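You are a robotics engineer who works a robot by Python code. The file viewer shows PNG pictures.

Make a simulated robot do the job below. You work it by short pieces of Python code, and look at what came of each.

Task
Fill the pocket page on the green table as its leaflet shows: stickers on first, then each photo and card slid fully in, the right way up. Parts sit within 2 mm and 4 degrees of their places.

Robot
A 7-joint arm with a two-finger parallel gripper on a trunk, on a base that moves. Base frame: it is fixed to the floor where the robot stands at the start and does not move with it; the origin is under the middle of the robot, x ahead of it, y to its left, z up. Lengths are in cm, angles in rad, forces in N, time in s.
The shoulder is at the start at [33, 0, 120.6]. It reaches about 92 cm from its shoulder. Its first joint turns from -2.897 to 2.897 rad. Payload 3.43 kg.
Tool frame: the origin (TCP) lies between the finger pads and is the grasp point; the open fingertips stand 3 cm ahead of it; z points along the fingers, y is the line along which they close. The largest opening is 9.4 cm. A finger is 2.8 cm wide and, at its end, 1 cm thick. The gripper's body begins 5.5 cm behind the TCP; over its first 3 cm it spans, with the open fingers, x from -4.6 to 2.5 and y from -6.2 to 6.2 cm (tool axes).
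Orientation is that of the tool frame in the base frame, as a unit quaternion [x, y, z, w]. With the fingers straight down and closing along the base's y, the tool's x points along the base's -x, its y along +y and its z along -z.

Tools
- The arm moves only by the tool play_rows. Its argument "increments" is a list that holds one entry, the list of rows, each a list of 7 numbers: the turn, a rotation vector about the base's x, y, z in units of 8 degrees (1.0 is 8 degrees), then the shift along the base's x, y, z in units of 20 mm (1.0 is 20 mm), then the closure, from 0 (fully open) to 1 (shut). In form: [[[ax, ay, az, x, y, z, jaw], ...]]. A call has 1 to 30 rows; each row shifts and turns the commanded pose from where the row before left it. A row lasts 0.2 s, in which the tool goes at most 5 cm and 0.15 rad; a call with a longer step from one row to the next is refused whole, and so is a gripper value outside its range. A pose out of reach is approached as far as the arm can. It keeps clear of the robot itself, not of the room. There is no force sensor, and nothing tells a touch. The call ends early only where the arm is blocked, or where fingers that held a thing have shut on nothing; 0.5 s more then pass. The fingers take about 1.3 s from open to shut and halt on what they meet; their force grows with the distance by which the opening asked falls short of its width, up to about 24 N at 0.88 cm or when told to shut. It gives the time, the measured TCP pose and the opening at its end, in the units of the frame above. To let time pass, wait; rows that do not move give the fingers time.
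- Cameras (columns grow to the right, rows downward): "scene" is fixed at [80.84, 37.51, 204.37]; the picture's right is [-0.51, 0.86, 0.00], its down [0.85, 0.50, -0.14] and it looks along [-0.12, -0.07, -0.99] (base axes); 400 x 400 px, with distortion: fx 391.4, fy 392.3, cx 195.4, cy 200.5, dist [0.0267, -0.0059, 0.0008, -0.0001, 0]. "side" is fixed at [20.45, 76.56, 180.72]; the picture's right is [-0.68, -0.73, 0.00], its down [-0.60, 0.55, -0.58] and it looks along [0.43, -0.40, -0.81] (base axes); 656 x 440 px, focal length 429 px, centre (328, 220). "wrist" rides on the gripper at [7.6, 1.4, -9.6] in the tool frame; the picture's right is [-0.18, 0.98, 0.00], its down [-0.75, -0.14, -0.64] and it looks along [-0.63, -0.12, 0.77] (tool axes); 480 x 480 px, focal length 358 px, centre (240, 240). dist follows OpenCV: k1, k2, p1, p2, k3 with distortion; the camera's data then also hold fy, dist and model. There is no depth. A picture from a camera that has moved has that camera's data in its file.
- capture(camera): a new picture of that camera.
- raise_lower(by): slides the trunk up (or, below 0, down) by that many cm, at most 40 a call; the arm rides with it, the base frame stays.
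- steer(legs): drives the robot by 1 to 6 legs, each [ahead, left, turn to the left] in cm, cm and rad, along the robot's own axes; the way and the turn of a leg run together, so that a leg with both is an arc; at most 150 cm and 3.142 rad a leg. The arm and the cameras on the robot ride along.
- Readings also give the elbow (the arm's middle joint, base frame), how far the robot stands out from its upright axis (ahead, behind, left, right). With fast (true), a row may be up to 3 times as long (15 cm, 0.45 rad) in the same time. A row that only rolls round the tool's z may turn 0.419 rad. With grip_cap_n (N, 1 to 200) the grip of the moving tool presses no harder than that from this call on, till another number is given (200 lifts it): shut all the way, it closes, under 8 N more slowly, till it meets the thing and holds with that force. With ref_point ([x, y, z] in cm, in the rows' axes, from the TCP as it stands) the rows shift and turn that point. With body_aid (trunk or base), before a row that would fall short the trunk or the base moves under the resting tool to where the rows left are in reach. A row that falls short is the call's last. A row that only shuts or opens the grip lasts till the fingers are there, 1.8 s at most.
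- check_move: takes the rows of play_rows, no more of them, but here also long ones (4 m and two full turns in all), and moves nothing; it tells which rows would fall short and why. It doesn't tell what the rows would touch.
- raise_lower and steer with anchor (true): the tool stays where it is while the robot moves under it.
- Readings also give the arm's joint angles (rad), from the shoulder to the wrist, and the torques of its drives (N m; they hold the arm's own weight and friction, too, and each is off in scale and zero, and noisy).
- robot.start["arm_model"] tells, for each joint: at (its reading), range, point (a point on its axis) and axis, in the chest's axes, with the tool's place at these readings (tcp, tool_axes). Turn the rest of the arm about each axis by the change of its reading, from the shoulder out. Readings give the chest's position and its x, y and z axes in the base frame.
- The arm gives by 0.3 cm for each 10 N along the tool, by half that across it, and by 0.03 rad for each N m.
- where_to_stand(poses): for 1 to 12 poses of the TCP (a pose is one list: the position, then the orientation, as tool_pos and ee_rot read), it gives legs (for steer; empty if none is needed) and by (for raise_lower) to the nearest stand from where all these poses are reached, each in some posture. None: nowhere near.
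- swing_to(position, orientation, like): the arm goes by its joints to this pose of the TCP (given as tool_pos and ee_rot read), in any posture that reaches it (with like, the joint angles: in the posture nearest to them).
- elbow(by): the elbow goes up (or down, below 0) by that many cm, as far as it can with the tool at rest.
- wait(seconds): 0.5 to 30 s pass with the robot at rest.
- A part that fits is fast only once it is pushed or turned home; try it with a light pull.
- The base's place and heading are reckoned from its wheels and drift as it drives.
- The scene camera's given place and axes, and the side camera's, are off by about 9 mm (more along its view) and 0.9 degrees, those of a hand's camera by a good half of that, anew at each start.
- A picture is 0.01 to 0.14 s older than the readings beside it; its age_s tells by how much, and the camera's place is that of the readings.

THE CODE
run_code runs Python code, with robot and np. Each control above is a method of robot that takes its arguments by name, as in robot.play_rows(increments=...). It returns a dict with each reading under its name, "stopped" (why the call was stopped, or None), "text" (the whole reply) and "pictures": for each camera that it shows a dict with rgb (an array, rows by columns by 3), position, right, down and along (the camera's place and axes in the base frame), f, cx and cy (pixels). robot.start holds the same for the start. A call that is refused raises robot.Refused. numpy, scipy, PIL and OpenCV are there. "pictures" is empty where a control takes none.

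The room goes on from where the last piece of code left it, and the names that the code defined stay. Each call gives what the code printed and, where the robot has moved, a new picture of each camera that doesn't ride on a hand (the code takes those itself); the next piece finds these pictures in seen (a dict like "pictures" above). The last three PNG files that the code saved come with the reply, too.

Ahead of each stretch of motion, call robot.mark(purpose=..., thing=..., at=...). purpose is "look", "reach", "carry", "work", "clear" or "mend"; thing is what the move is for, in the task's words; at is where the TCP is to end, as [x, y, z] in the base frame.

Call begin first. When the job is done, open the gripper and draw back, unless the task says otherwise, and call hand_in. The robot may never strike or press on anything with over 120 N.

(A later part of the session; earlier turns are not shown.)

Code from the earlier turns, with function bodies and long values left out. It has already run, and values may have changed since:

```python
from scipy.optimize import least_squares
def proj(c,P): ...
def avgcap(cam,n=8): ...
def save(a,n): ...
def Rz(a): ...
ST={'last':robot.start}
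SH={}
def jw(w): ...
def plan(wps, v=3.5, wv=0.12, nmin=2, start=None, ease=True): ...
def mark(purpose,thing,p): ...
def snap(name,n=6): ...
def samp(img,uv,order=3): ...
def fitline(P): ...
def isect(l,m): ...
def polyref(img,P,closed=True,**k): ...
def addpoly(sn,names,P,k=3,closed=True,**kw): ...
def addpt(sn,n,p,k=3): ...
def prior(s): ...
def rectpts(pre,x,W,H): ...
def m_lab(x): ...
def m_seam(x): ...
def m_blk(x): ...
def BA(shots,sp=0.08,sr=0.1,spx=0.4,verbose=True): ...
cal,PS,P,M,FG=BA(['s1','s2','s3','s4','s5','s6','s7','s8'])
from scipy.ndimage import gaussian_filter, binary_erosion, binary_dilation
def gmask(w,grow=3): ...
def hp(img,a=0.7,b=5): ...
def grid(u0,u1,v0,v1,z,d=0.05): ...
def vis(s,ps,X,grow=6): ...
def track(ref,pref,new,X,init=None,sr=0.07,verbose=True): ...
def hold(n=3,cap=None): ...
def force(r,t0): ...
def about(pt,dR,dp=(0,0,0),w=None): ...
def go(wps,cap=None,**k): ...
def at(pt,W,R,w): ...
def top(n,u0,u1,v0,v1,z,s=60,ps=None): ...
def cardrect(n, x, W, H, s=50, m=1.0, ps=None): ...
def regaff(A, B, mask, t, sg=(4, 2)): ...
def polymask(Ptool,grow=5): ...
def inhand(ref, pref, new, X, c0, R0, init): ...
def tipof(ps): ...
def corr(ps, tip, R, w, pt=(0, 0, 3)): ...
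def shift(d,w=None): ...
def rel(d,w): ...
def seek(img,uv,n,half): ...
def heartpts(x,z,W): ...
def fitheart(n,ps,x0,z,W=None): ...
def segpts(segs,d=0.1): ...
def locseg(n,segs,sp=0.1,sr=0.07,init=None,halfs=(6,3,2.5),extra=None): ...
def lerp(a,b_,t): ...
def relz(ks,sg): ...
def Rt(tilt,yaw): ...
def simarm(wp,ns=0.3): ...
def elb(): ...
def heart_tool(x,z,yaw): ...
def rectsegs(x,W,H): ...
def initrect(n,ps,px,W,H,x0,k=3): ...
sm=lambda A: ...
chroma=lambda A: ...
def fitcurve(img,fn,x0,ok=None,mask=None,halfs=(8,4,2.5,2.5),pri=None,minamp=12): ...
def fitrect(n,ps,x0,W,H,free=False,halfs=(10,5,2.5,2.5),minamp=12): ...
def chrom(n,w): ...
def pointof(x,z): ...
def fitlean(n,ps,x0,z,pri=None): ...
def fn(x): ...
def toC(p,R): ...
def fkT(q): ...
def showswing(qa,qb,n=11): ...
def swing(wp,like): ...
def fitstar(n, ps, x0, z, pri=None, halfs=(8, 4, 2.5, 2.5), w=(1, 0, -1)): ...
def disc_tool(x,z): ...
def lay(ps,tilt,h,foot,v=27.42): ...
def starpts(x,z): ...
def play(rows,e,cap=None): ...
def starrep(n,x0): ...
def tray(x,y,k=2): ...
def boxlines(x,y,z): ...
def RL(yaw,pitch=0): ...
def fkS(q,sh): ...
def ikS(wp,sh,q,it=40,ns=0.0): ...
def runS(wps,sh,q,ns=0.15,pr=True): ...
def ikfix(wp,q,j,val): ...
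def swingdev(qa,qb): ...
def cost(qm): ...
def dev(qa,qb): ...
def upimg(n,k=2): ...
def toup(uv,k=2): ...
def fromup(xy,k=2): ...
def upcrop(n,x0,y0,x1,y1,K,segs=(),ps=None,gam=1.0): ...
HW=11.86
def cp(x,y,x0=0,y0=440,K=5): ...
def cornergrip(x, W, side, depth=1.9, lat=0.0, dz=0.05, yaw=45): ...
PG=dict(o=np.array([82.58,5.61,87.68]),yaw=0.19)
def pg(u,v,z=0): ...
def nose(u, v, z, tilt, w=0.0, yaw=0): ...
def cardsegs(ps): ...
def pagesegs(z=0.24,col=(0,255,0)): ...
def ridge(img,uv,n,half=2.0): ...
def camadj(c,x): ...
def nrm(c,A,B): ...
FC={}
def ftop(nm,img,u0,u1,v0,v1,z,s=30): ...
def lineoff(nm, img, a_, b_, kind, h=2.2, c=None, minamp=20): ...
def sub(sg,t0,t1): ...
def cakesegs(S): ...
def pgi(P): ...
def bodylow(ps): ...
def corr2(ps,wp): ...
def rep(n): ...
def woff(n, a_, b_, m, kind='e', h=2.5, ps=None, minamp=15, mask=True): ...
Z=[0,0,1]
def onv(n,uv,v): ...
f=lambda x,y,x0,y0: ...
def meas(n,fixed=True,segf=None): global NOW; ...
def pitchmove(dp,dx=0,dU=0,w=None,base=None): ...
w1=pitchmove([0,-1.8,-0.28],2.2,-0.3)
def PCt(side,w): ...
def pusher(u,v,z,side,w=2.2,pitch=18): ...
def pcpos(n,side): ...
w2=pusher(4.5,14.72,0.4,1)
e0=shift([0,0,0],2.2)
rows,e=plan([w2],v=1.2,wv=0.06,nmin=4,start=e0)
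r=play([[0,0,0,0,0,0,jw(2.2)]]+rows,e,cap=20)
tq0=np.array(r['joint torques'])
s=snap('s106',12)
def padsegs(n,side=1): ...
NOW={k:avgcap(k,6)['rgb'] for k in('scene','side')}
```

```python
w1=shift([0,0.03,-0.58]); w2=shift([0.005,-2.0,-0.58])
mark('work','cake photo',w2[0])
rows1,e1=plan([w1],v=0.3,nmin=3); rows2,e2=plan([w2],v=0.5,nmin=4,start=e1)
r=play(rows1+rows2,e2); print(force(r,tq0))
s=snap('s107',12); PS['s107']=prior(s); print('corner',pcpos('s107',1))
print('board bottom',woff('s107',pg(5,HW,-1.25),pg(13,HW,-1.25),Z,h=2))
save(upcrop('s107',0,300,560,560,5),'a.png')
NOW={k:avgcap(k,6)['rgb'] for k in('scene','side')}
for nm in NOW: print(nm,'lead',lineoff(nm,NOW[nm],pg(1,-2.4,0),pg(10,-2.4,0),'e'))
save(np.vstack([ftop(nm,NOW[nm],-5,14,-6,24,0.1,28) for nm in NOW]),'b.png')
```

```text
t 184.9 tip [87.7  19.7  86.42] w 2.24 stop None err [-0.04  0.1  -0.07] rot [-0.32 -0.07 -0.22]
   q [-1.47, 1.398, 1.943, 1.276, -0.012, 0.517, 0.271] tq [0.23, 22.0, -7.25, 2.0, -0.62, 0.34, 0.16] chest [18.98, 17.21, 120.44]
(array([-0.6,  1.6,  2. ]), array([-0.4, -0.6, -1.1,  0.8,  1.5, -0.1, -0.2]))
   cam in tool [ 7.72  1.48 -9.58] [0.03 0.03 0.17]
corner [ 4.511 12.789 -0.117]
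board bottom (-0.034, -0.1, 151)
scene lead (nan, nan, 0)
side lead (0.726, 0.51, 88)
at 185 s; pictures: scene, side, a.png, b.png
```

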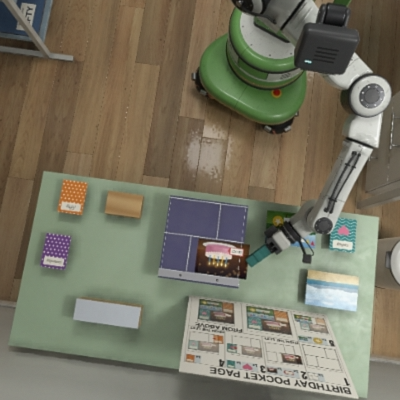

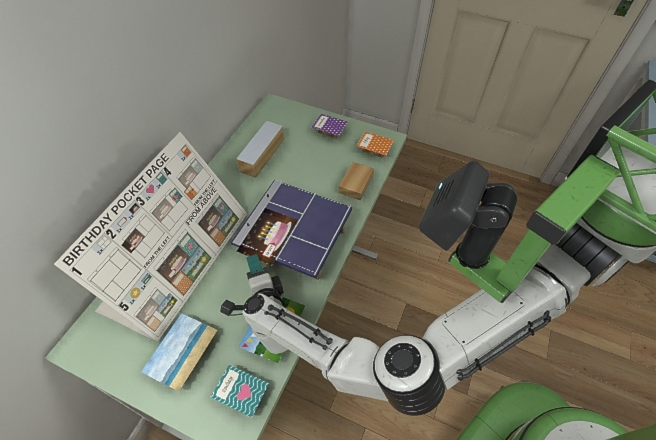

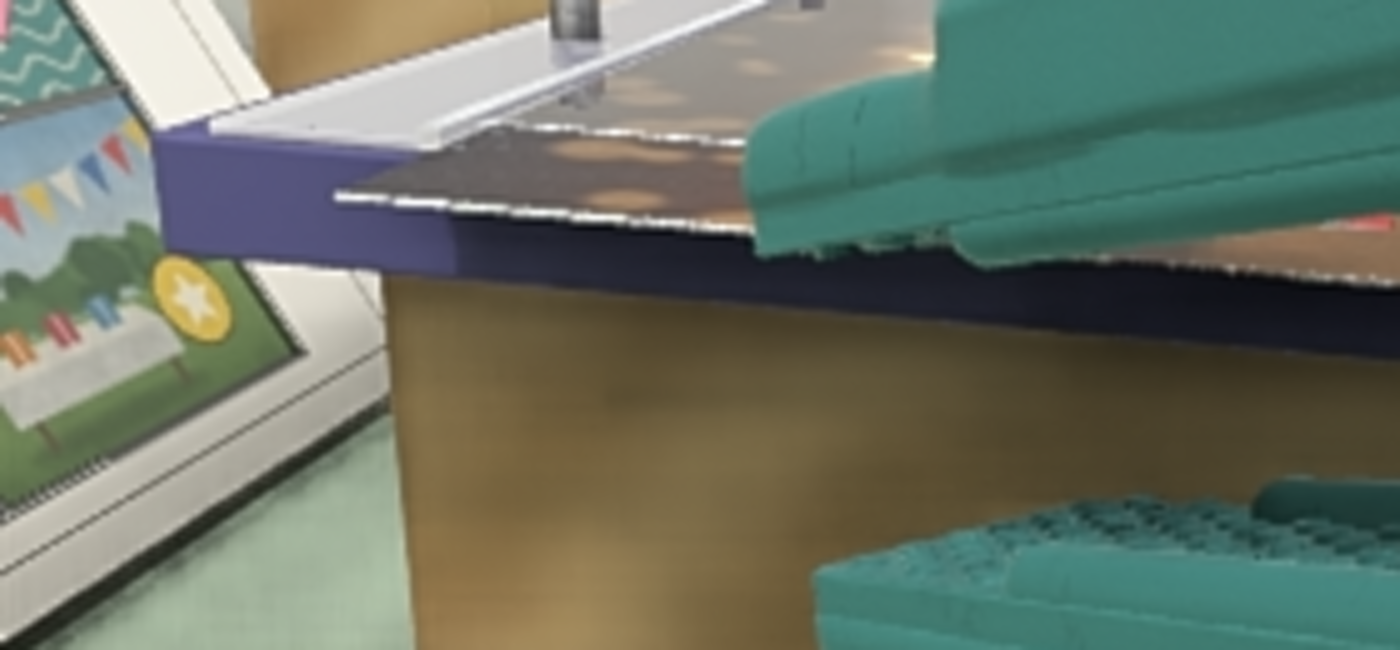

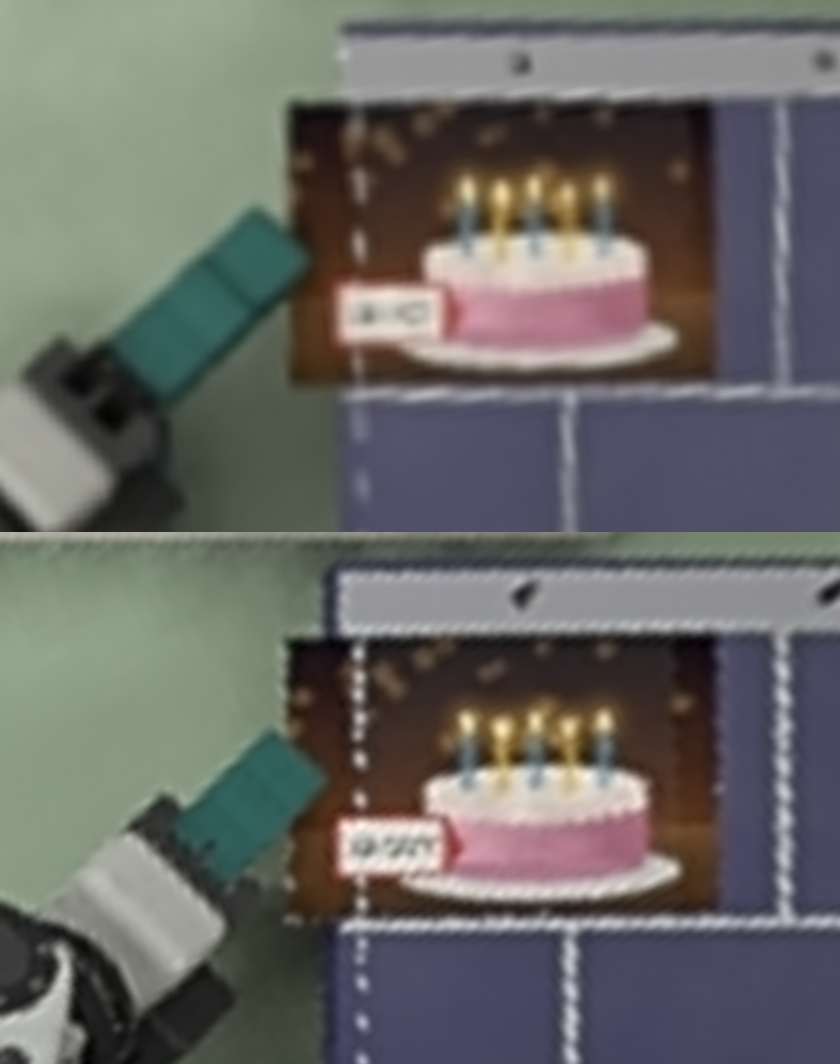

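```python
def seq(ws,vs,nmins,cap=None):
    rows=[]; e=None
    for w,v_,n_ in zip(ws,vs,nmins):
        rr,e=plan(w if isinstance(w,list) else [w],v=v_,nmin=n_,start=e); rows+=rr
    return play(rows,e,cap)
print(pgi(ST['cmd'][0]+ST['cmd'][1]@PCt(1,2.2)))
w3=pusher(4.5,12.0,-0.35,1)
mark('work','cake photo',w3[0])
r=seq([[pusher(4.5,12.75,0.3,1),pusher(4.5,13.9,0.35,1),pusher(4.5,14.1,-0.3,1)],w3],[0.5,0.5],[5,5]); print(force(r,tq0))
s=snap('s108',12); PS['s108']=prior(s); print('corner',pcpos('s108',1))
print('board bottom',woff('s108',pg(5,HW,-1.25),pg(13,HW,-1.25),Z,h=2))
save(upcrop('s108',0,300,560,560,5),'a.png')
NOW={k:avgcap(k,6)['rgb'] for k in('scene','side')}
for nm in NOW: print(nm,'lead',lineoff(nm,NOW[nm],pg(1,-3.1,0),pg(10,-3.1,0),'e',1.2))
save(np.vstack([ftop(nm,NOW[nm],-5,14,-6,24,0.1,28) for nm in NOW]),'b.png')
```

```text
[ 4.49836773 12.71999442 -0.18      ]
t 187.6 tip [87.69 19.02 86.2 ] w 2.24 stop None err [-0.05  0.14 -0.11] rot [-0.23 -0.05 -0.19]
   q [-1.47, 1.393, 1.941, 1.295, -0.009, 0.494, 0.271] tq [0.38, 22.44, -7.84, 1.47, -0.77, 0.34, 0.2] chest [18.99, 17.21, 120.44]
(array([-1.3,  1.4,  1. ]), array([ 0.1, -0.8, -0.9, -0.8,  1.1,  0.6,  0.6]))
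   cam in tool [ 7.48  1.44 -9.53] [-0.    0.11  0.13]
corner [ 4.442 12.038 -0.319]
board bottom (-0.008, -0.18, 152)
scene lead (-0.483, -0.01, 88)
side lead (-0.504, 0.06, 88)
at 188 s; pictures: scene, side, a.png, b.png
```

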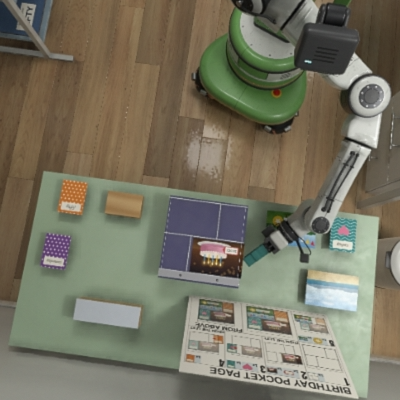

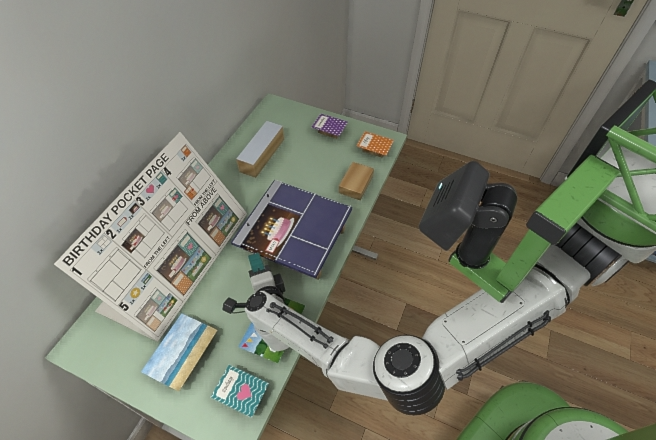

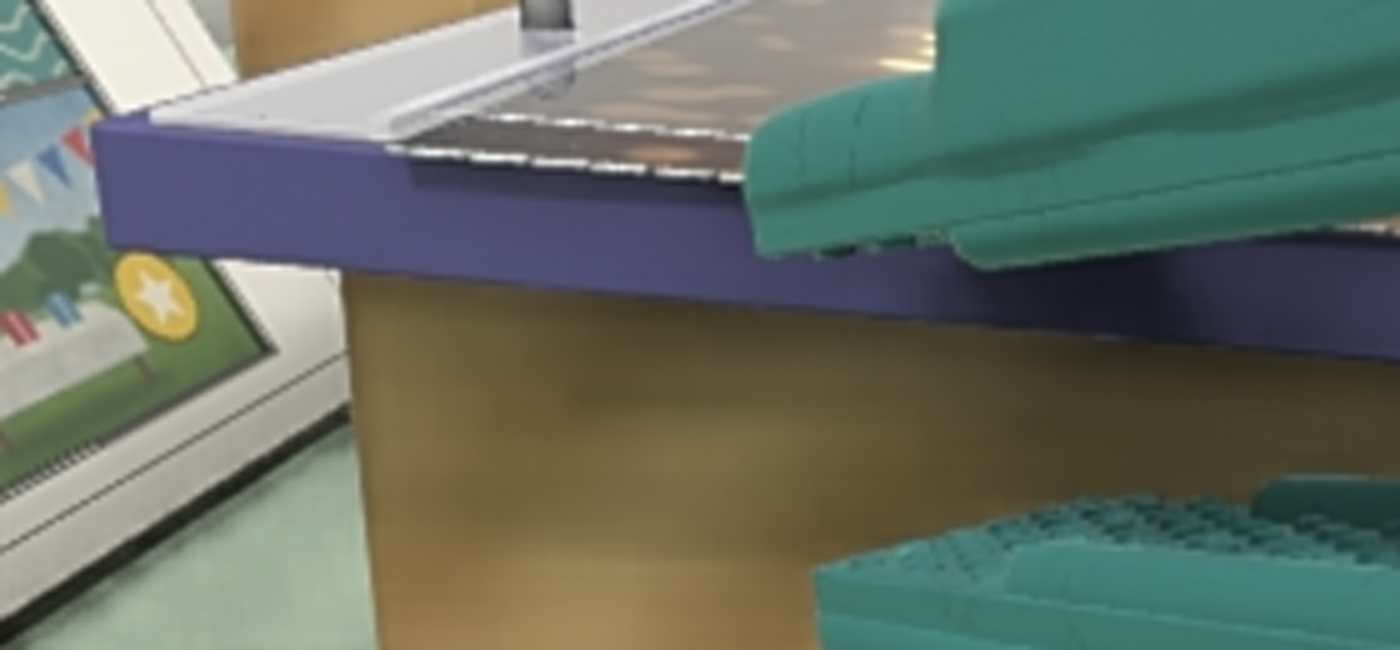

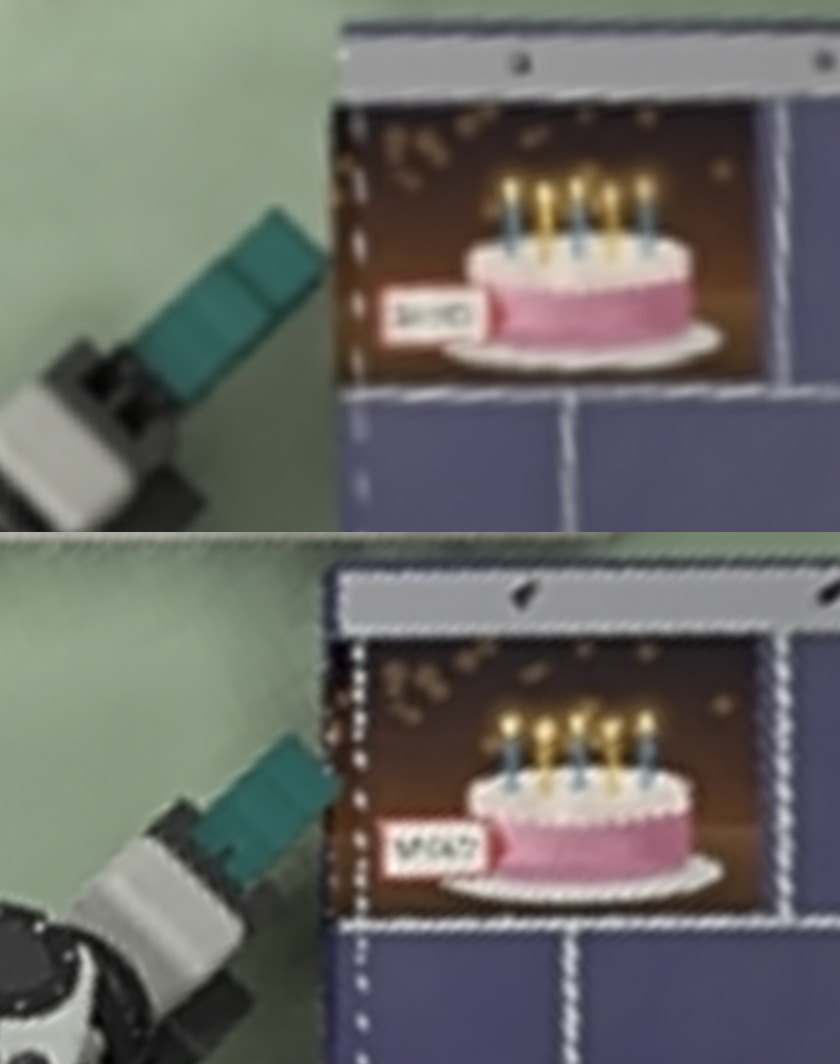

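```python
def ftrack(I0,I1,box,v0,nm):
    # shift (du,dv,dyaw) of the texture in box (page coords in I0)
    u,v=np.meshgrid(np.arange(box[0],box[1],0.12),np.arange(box[2],box[3],0.12)); u=u.ravel(); v=v.ravel(); cu,cv=u.mean(),v.mean()
    W=lambda u,v:PG['o']+np.c_[u,v,0*u]@Rz(PG['yaw']).T
    g=lambda I:gaussian_filter(np.asarray(I,np.float32),(0.9,0.9,0)); A=samp(g(I0),proj(FC[nm],W(u,v)),3); J=g(I1)
    def f(x):
        t=np.radians(x[2]); B=samp(J,proj(FC[nm],W(u+x[0]-t*(v-cv),v+x[1]+t*(u-cu))),3); return ((B-B.mean(0))/B.std()-(A-A.mean(0))/A.std()).ravel()
    o=least_squares(f,[0,v0,0],jac=lambda x:np.stack([(f(x+e*0.03)-f(x-e*0.03))/0.06 for e in np.eye(3)],1),max_nfev=12); return o.x.round(3),round(o.fun.std(),2)
F108=NOW
w3=pusher(4.5,11.15,-0.14,1)
mark('work','cake photo',w3[0])
r=seq([[pusher(4.5,12.2,-0.1,1),pusher(4.5,12.1,0.25,1),pusher(4.5,11.68,0.2,1)],pusher(4.5,11.68,-0.14,1),w3],[0.3,0.2,0.2],[4,3,4]); print(force(r,tq0))
s=snap('s109',12); PS['s109']=prior(s); print('corner',pcpos('s109',1))
print('board bottom',woff('s109',pg(5,HW,-1.25),pg(13,HW,-1.25),Z,h=2))
save(np.vstack([upcrop(n,0,320,320,440,9) for n in('s108','s109')]),'a.png')
NOW={k:avgcap(k,6)['rgb'] for k in('scene','side')}
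for nm in NOW: print(nm,ftrack(F108[nm],NOW[nm],(1,9,-2.3,10.3),-0.4,nm))
save(np.vstack([ftop(nm,NOW[nm],-5,14,-6,24,0.1,28) for nm in NOW]),'b.png')
```

```text
t 190.3 tip [87.76 17.95 86.39] w 2.25 stop None err [ 0.01 -0.09 -0.14] rot [-0.29 -0.09 -0.  ]
   q [-1.466, 1.396, 1.941, 1.319, -0.012, 0.468, 0.269] tq [-0.22, 21.77, -7.14, 1.83, -0.67, 0.33, 0.25] chest [18.98, 17.21, 120.45]
(array([-0.2,  1.2,  1.9]), array([-0.9, -1.6, -1. ,  0.7,  0.7, -0.2,  1.6]))
   cam in tool [ 7.69  1.52 -9.76] [-0.05 -0.    0.23]
corner [ 4.486 11.109 -0.09 ]
board bottom (-0.008, -0.14, 154)
scene (array([-0.01 , -0.103,  0.054]), 0.03)
side (array([-0.009, -0.079,  0.095]), 0.02)
at 190 s; pictures: scene, side, a.png, b.png
```

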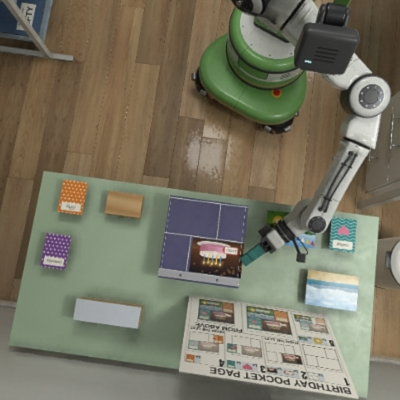

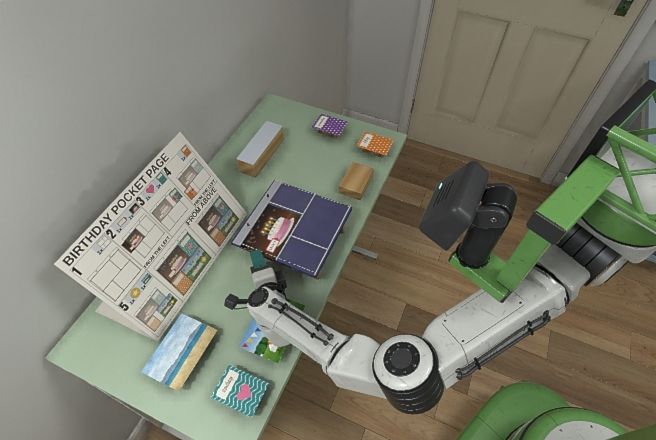

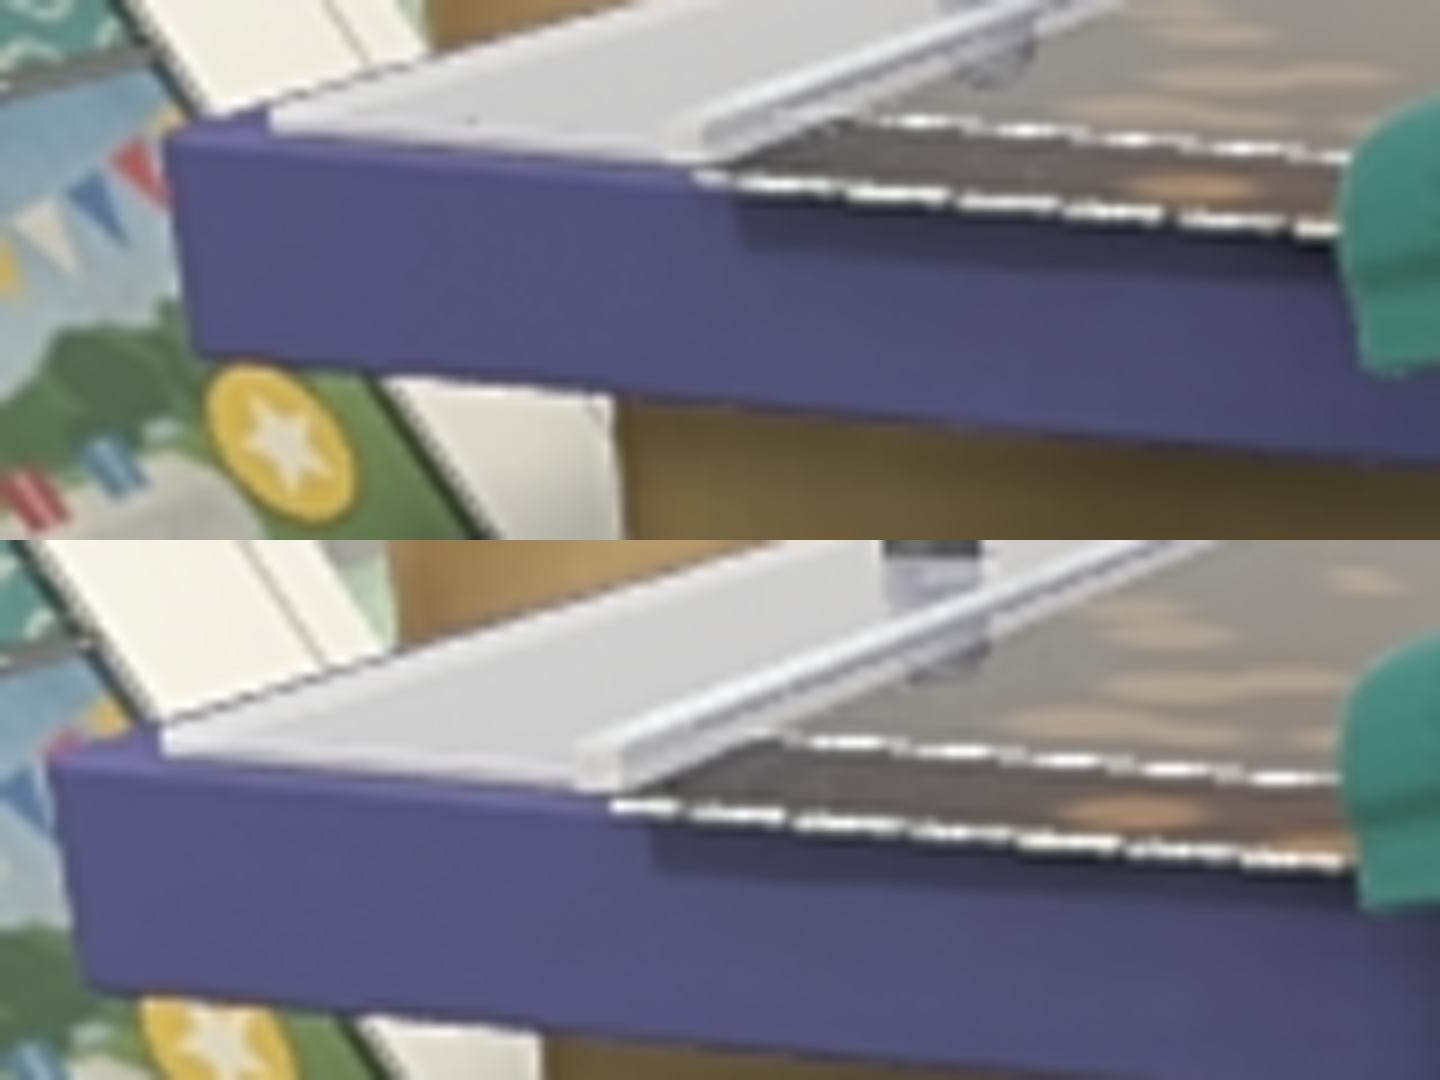

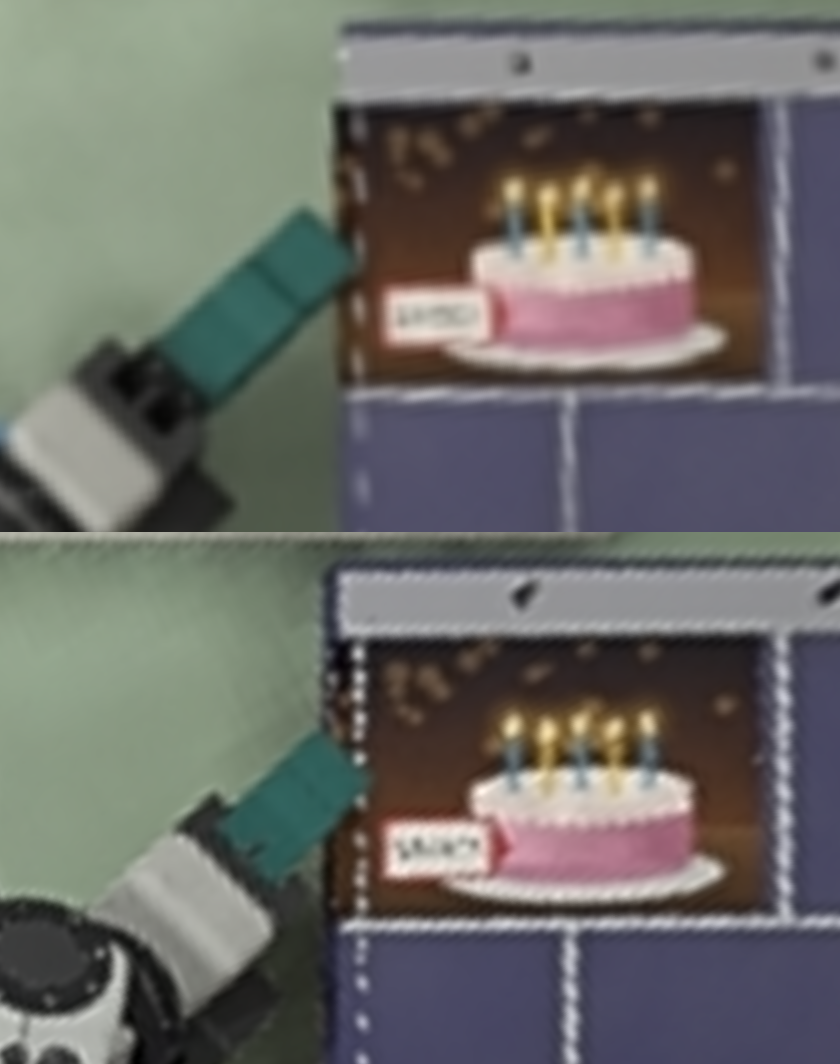

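```python
def tqavg(n=8): return np.mean([robot.capture(camera='scene')['joint torques'] for _ in range(n)],0)
try:
    t_=np.array([robot.capture(camera='scene')['joint torques'] for _ in range(8)]); print(t_.mean(0).round(2),t_.std(0).round(2))
except Exception as ex: print('no torques',ex)
w3=pusher(4.5,11.17,-0.29,1)
mark('work','cake photo',w3[0])
r=seq([[pusher(4.5,11.2,0.2,1),pusher(4.5,11.68,0.2,1)],pusher(4.5,11.66,-0.29,1),w3],[0.3,0.2,0.2],[3,3,4]); print(force(r,tq0))
s=snap('s110',12); PS['s110']=prior(s); print('corner',pcpos('s110',1))
print('board bottom',woff('s110',pg(5,HW,-1.25),pg(13,HW,-1.25),Z,h=2))
save(np.vstack([upcrop(n,0,320,320,440,9) for n in('s109','s110')]),'a.png')
NOW={k:avgcap(k,6)['rgb'] for k in('scene','side')}
for nm in NOW: print(nm,ftrack(F108[nm],NOW[nm],(1,9,-2.3,10.3),-0.4,nm))
save(np.vstack([ftop(nm,NOW[nm],-5,14,-6,24,0.1,28) for nm in NOW]),'b.png')
```

```text
no torques 'joint torques'
t 192.9 tip [87.82 18.   86.48] w 2.31 stop None err [ 0.07 -0.05  0.1 ] rot [-0.38 -0.08 -0.17]
   q [-1.466, 1.391, 1.937, 1.312, -0.009, 0.475, 0.269] tq [-0.07, 20.69, -6.69, 1.62, -0.35, 0.11, 0.19] chest [18.98, 17.2, 120.45]
(array([-1.3,  1.4,  3.9]), array([-1.3, -2.7, -2.4,  0.8,  2.6,  0.1,  0.4]))
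   cam in tool [ 7.65  1.43 -9.73] [-0.09 -0.    0.21]
corner [ 4.549 11.152 -0.031]
board bottom (0.072, -0.11, 154)
scene (array([-0.003, -0.144, -0.003]), 0.03)
side (array([ 0.   , -0.125,  0.042]), 0.03)
at 193 s; pictures: scene, side, a.png, b.png
```

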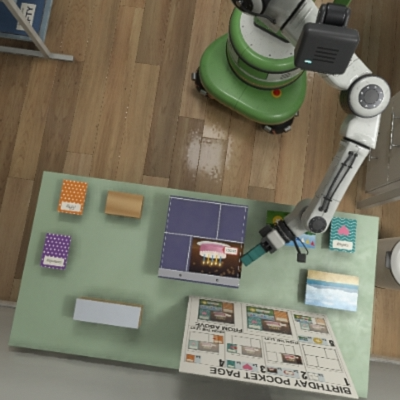

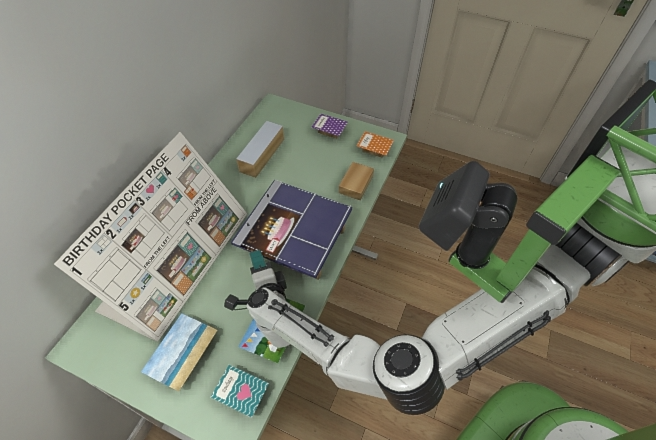

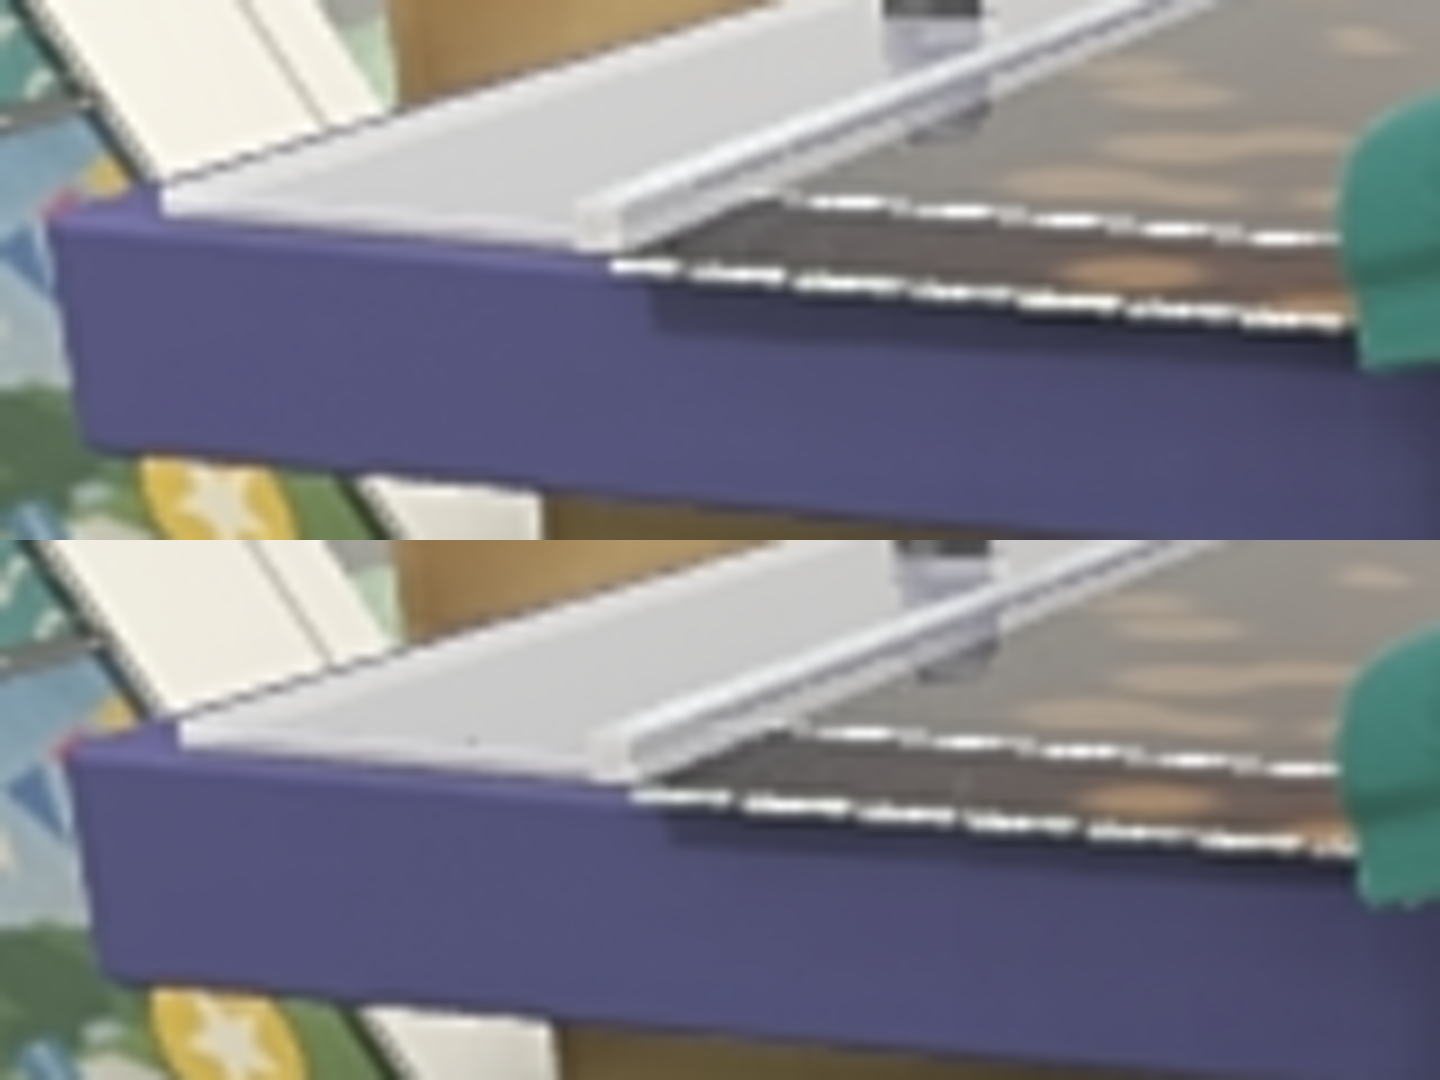

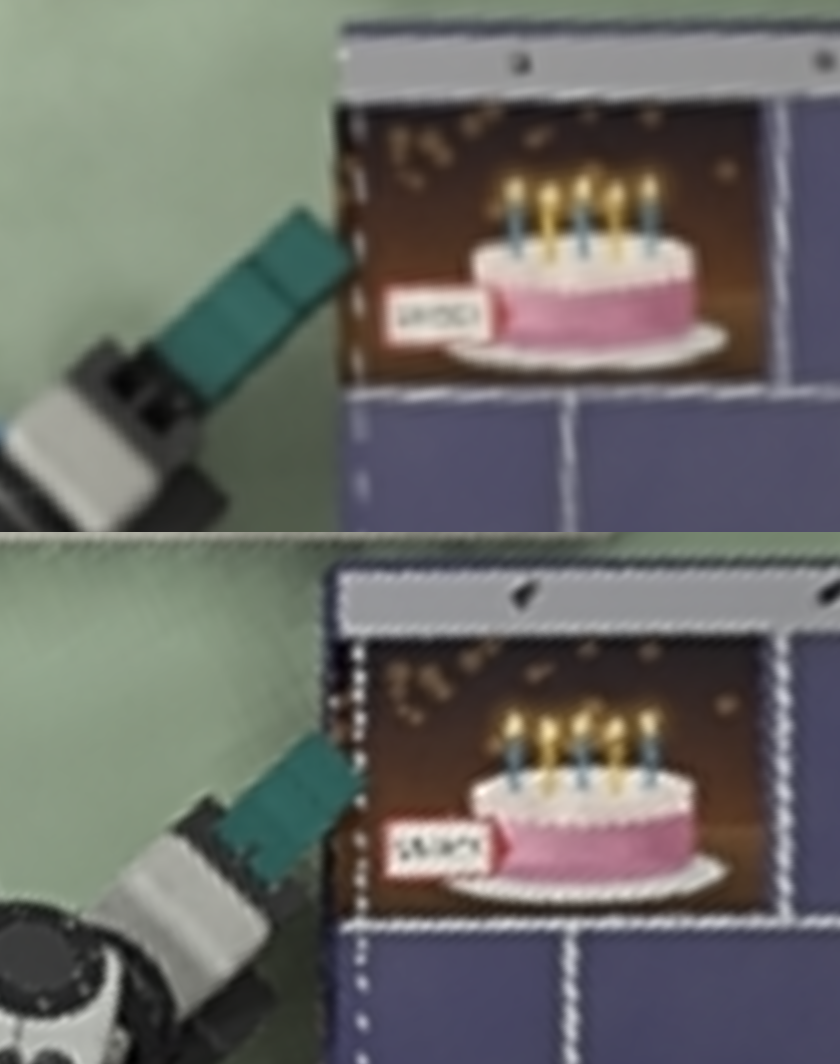

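```python
w3=pusher(4.5,11.62,-0.18,1)
mark('work','cake photo',w3[0])
r=seq([[pusher(4.5,11.2,0.2,1),pusher(4.5,12.1,0.2,1)],pusher(4.5,12.15,-0.18,1),w3],[0.35,0.2,0.2],[3,3,4]); print(force(r,tq0))
def pushrep(n,side=1,F0=None,box=(1,9,-2.3,10.3),v0=-0.3):
    global NOW
    s=snap(n,10); PS[n]=prior(s); print('corner',pcpos(n,side))
    print('board bottom',woff(n,pg(5,HW,-1.25),pg(13,HW,-1.25),Z,h=2))
    NOW={k:avgcap(k,6)['rgb'] for k in('scene','side')}
    for nm in NOW: print(nm,ftrack((F0 or F108)[nm],NOW[nm],box,v0,nm))
pushrep('s111')
save(np.vstack([upcrop(n,0,320,320,440,9) for n in('s110','s111')]),'a.png')
```

```text
t 195.6 tip [87.77 18.56 86.54] w 2.24 stop None err [0.01 0.06 0.06] rot [-0.3   0.   -0.06]
   q [-1.47, 1.396, 1.939, 1.309, -0.003, 0.482, 0.262] tq [0.3, 22.73, -7.98, 1.8, -0.79, 0.45, 0.13] chest [18.98, 17.21, 120.44]
(array([-0.6,  1.4,  0.4]), array([ 0.1, -0.4, -0.9, -0.1,  1.5,  0.3, -0.8]))
   cam in tool [ 7.47  1.46 -9.62] [-0.06 -0.13  0.19]
corner [ 4.461 11.629 -0.017]
board bottom (0.077, -0.15, 153)
scene (array([-0.01 , -0.429, -0.049]), 0.05)
side (array([-0.008, -0.414,  0.137]), 0.03)
at 196 s; pictures: scene, side, a.png
```

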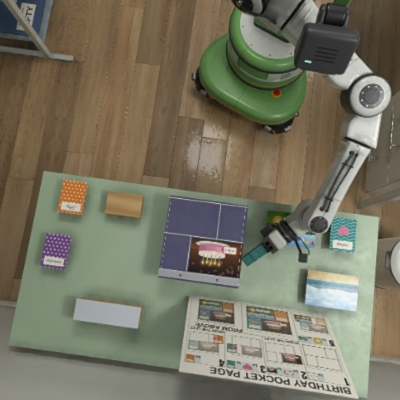

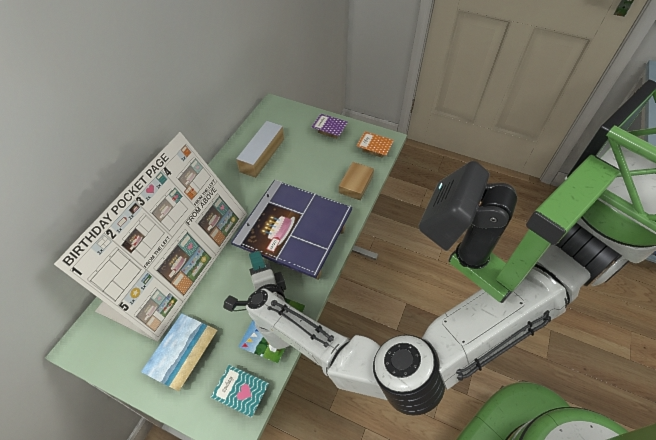

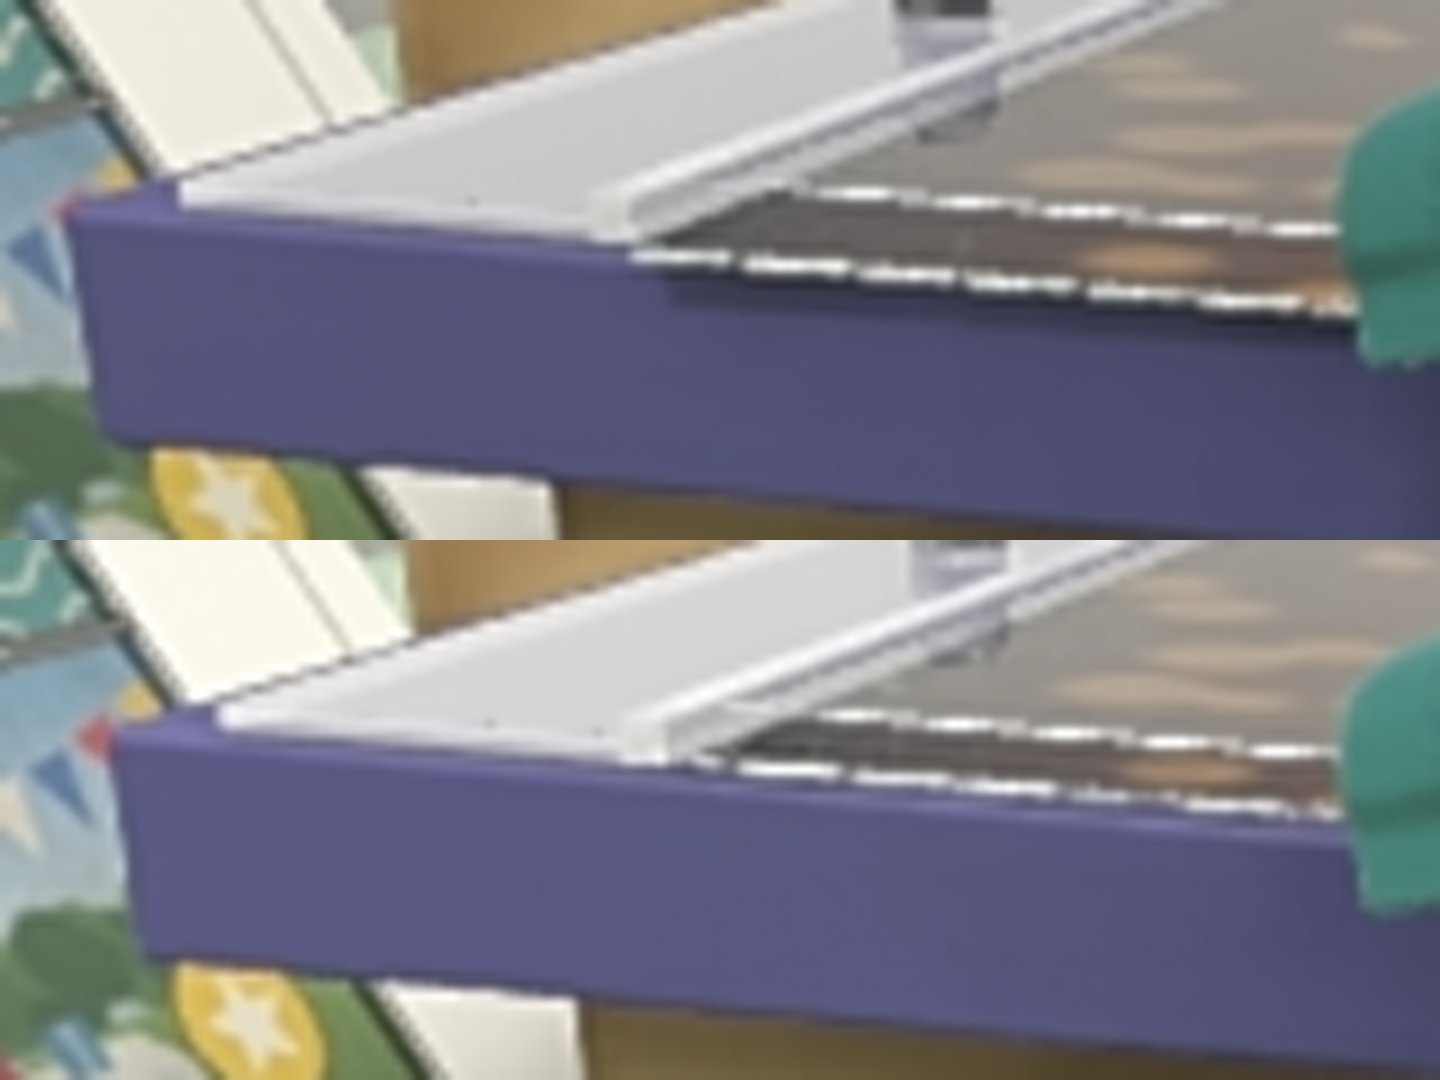

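```python
w3=pusher(4.5,11.34,-0.22,1)
mark('work','cake photo',w3[0])
r=seq([w3],[0.1],[3]); print(force(r,tq0))
pushrep('s112',v0=-0.5)
save(np.vstack([upcrop(n,0,320,320,440,9) for n in('s111','s112')]),'a.png')
save(np.vstack([ftop(nm,NOW[nm],-5,14,-6,24,0.1,28) for nm in NOW]),'b.png')
```

```text
t 196.7 tip [87.78 18.34 86.39] w 2.28 stop None err [ 0.03  0.11 -0.05] rot [-0.3   0.   -0.06]
   q [-1.47, 1.395, 1.937, 1.314, -0.003, 0.475, 0.264] tq [-0.24, 22.04, -6.99, 1.77, -0.64, 0.31, 0.18] chest [18.98, 17.21, 120.45]
(array([-0.1,  1. ,  2. ]), array([-0.6, -0.8, -0.7,  0.8,  0.8, -0.2,  0.2]))
   cam in tool [ 7.41  1.54 -9.6 ] [-0.04 -0.06  0.23]
corner [ 4.492 11.392 -0.057]
board bottom (0.04, -0.14, 154)
scene (array([ 0.052, -0.677, -0.461]), 0.05)
side (array([ 0.061, -0.665, -0.395]), 0.02)
at 197 s; pictures: scene, side, a.png, b.png
```

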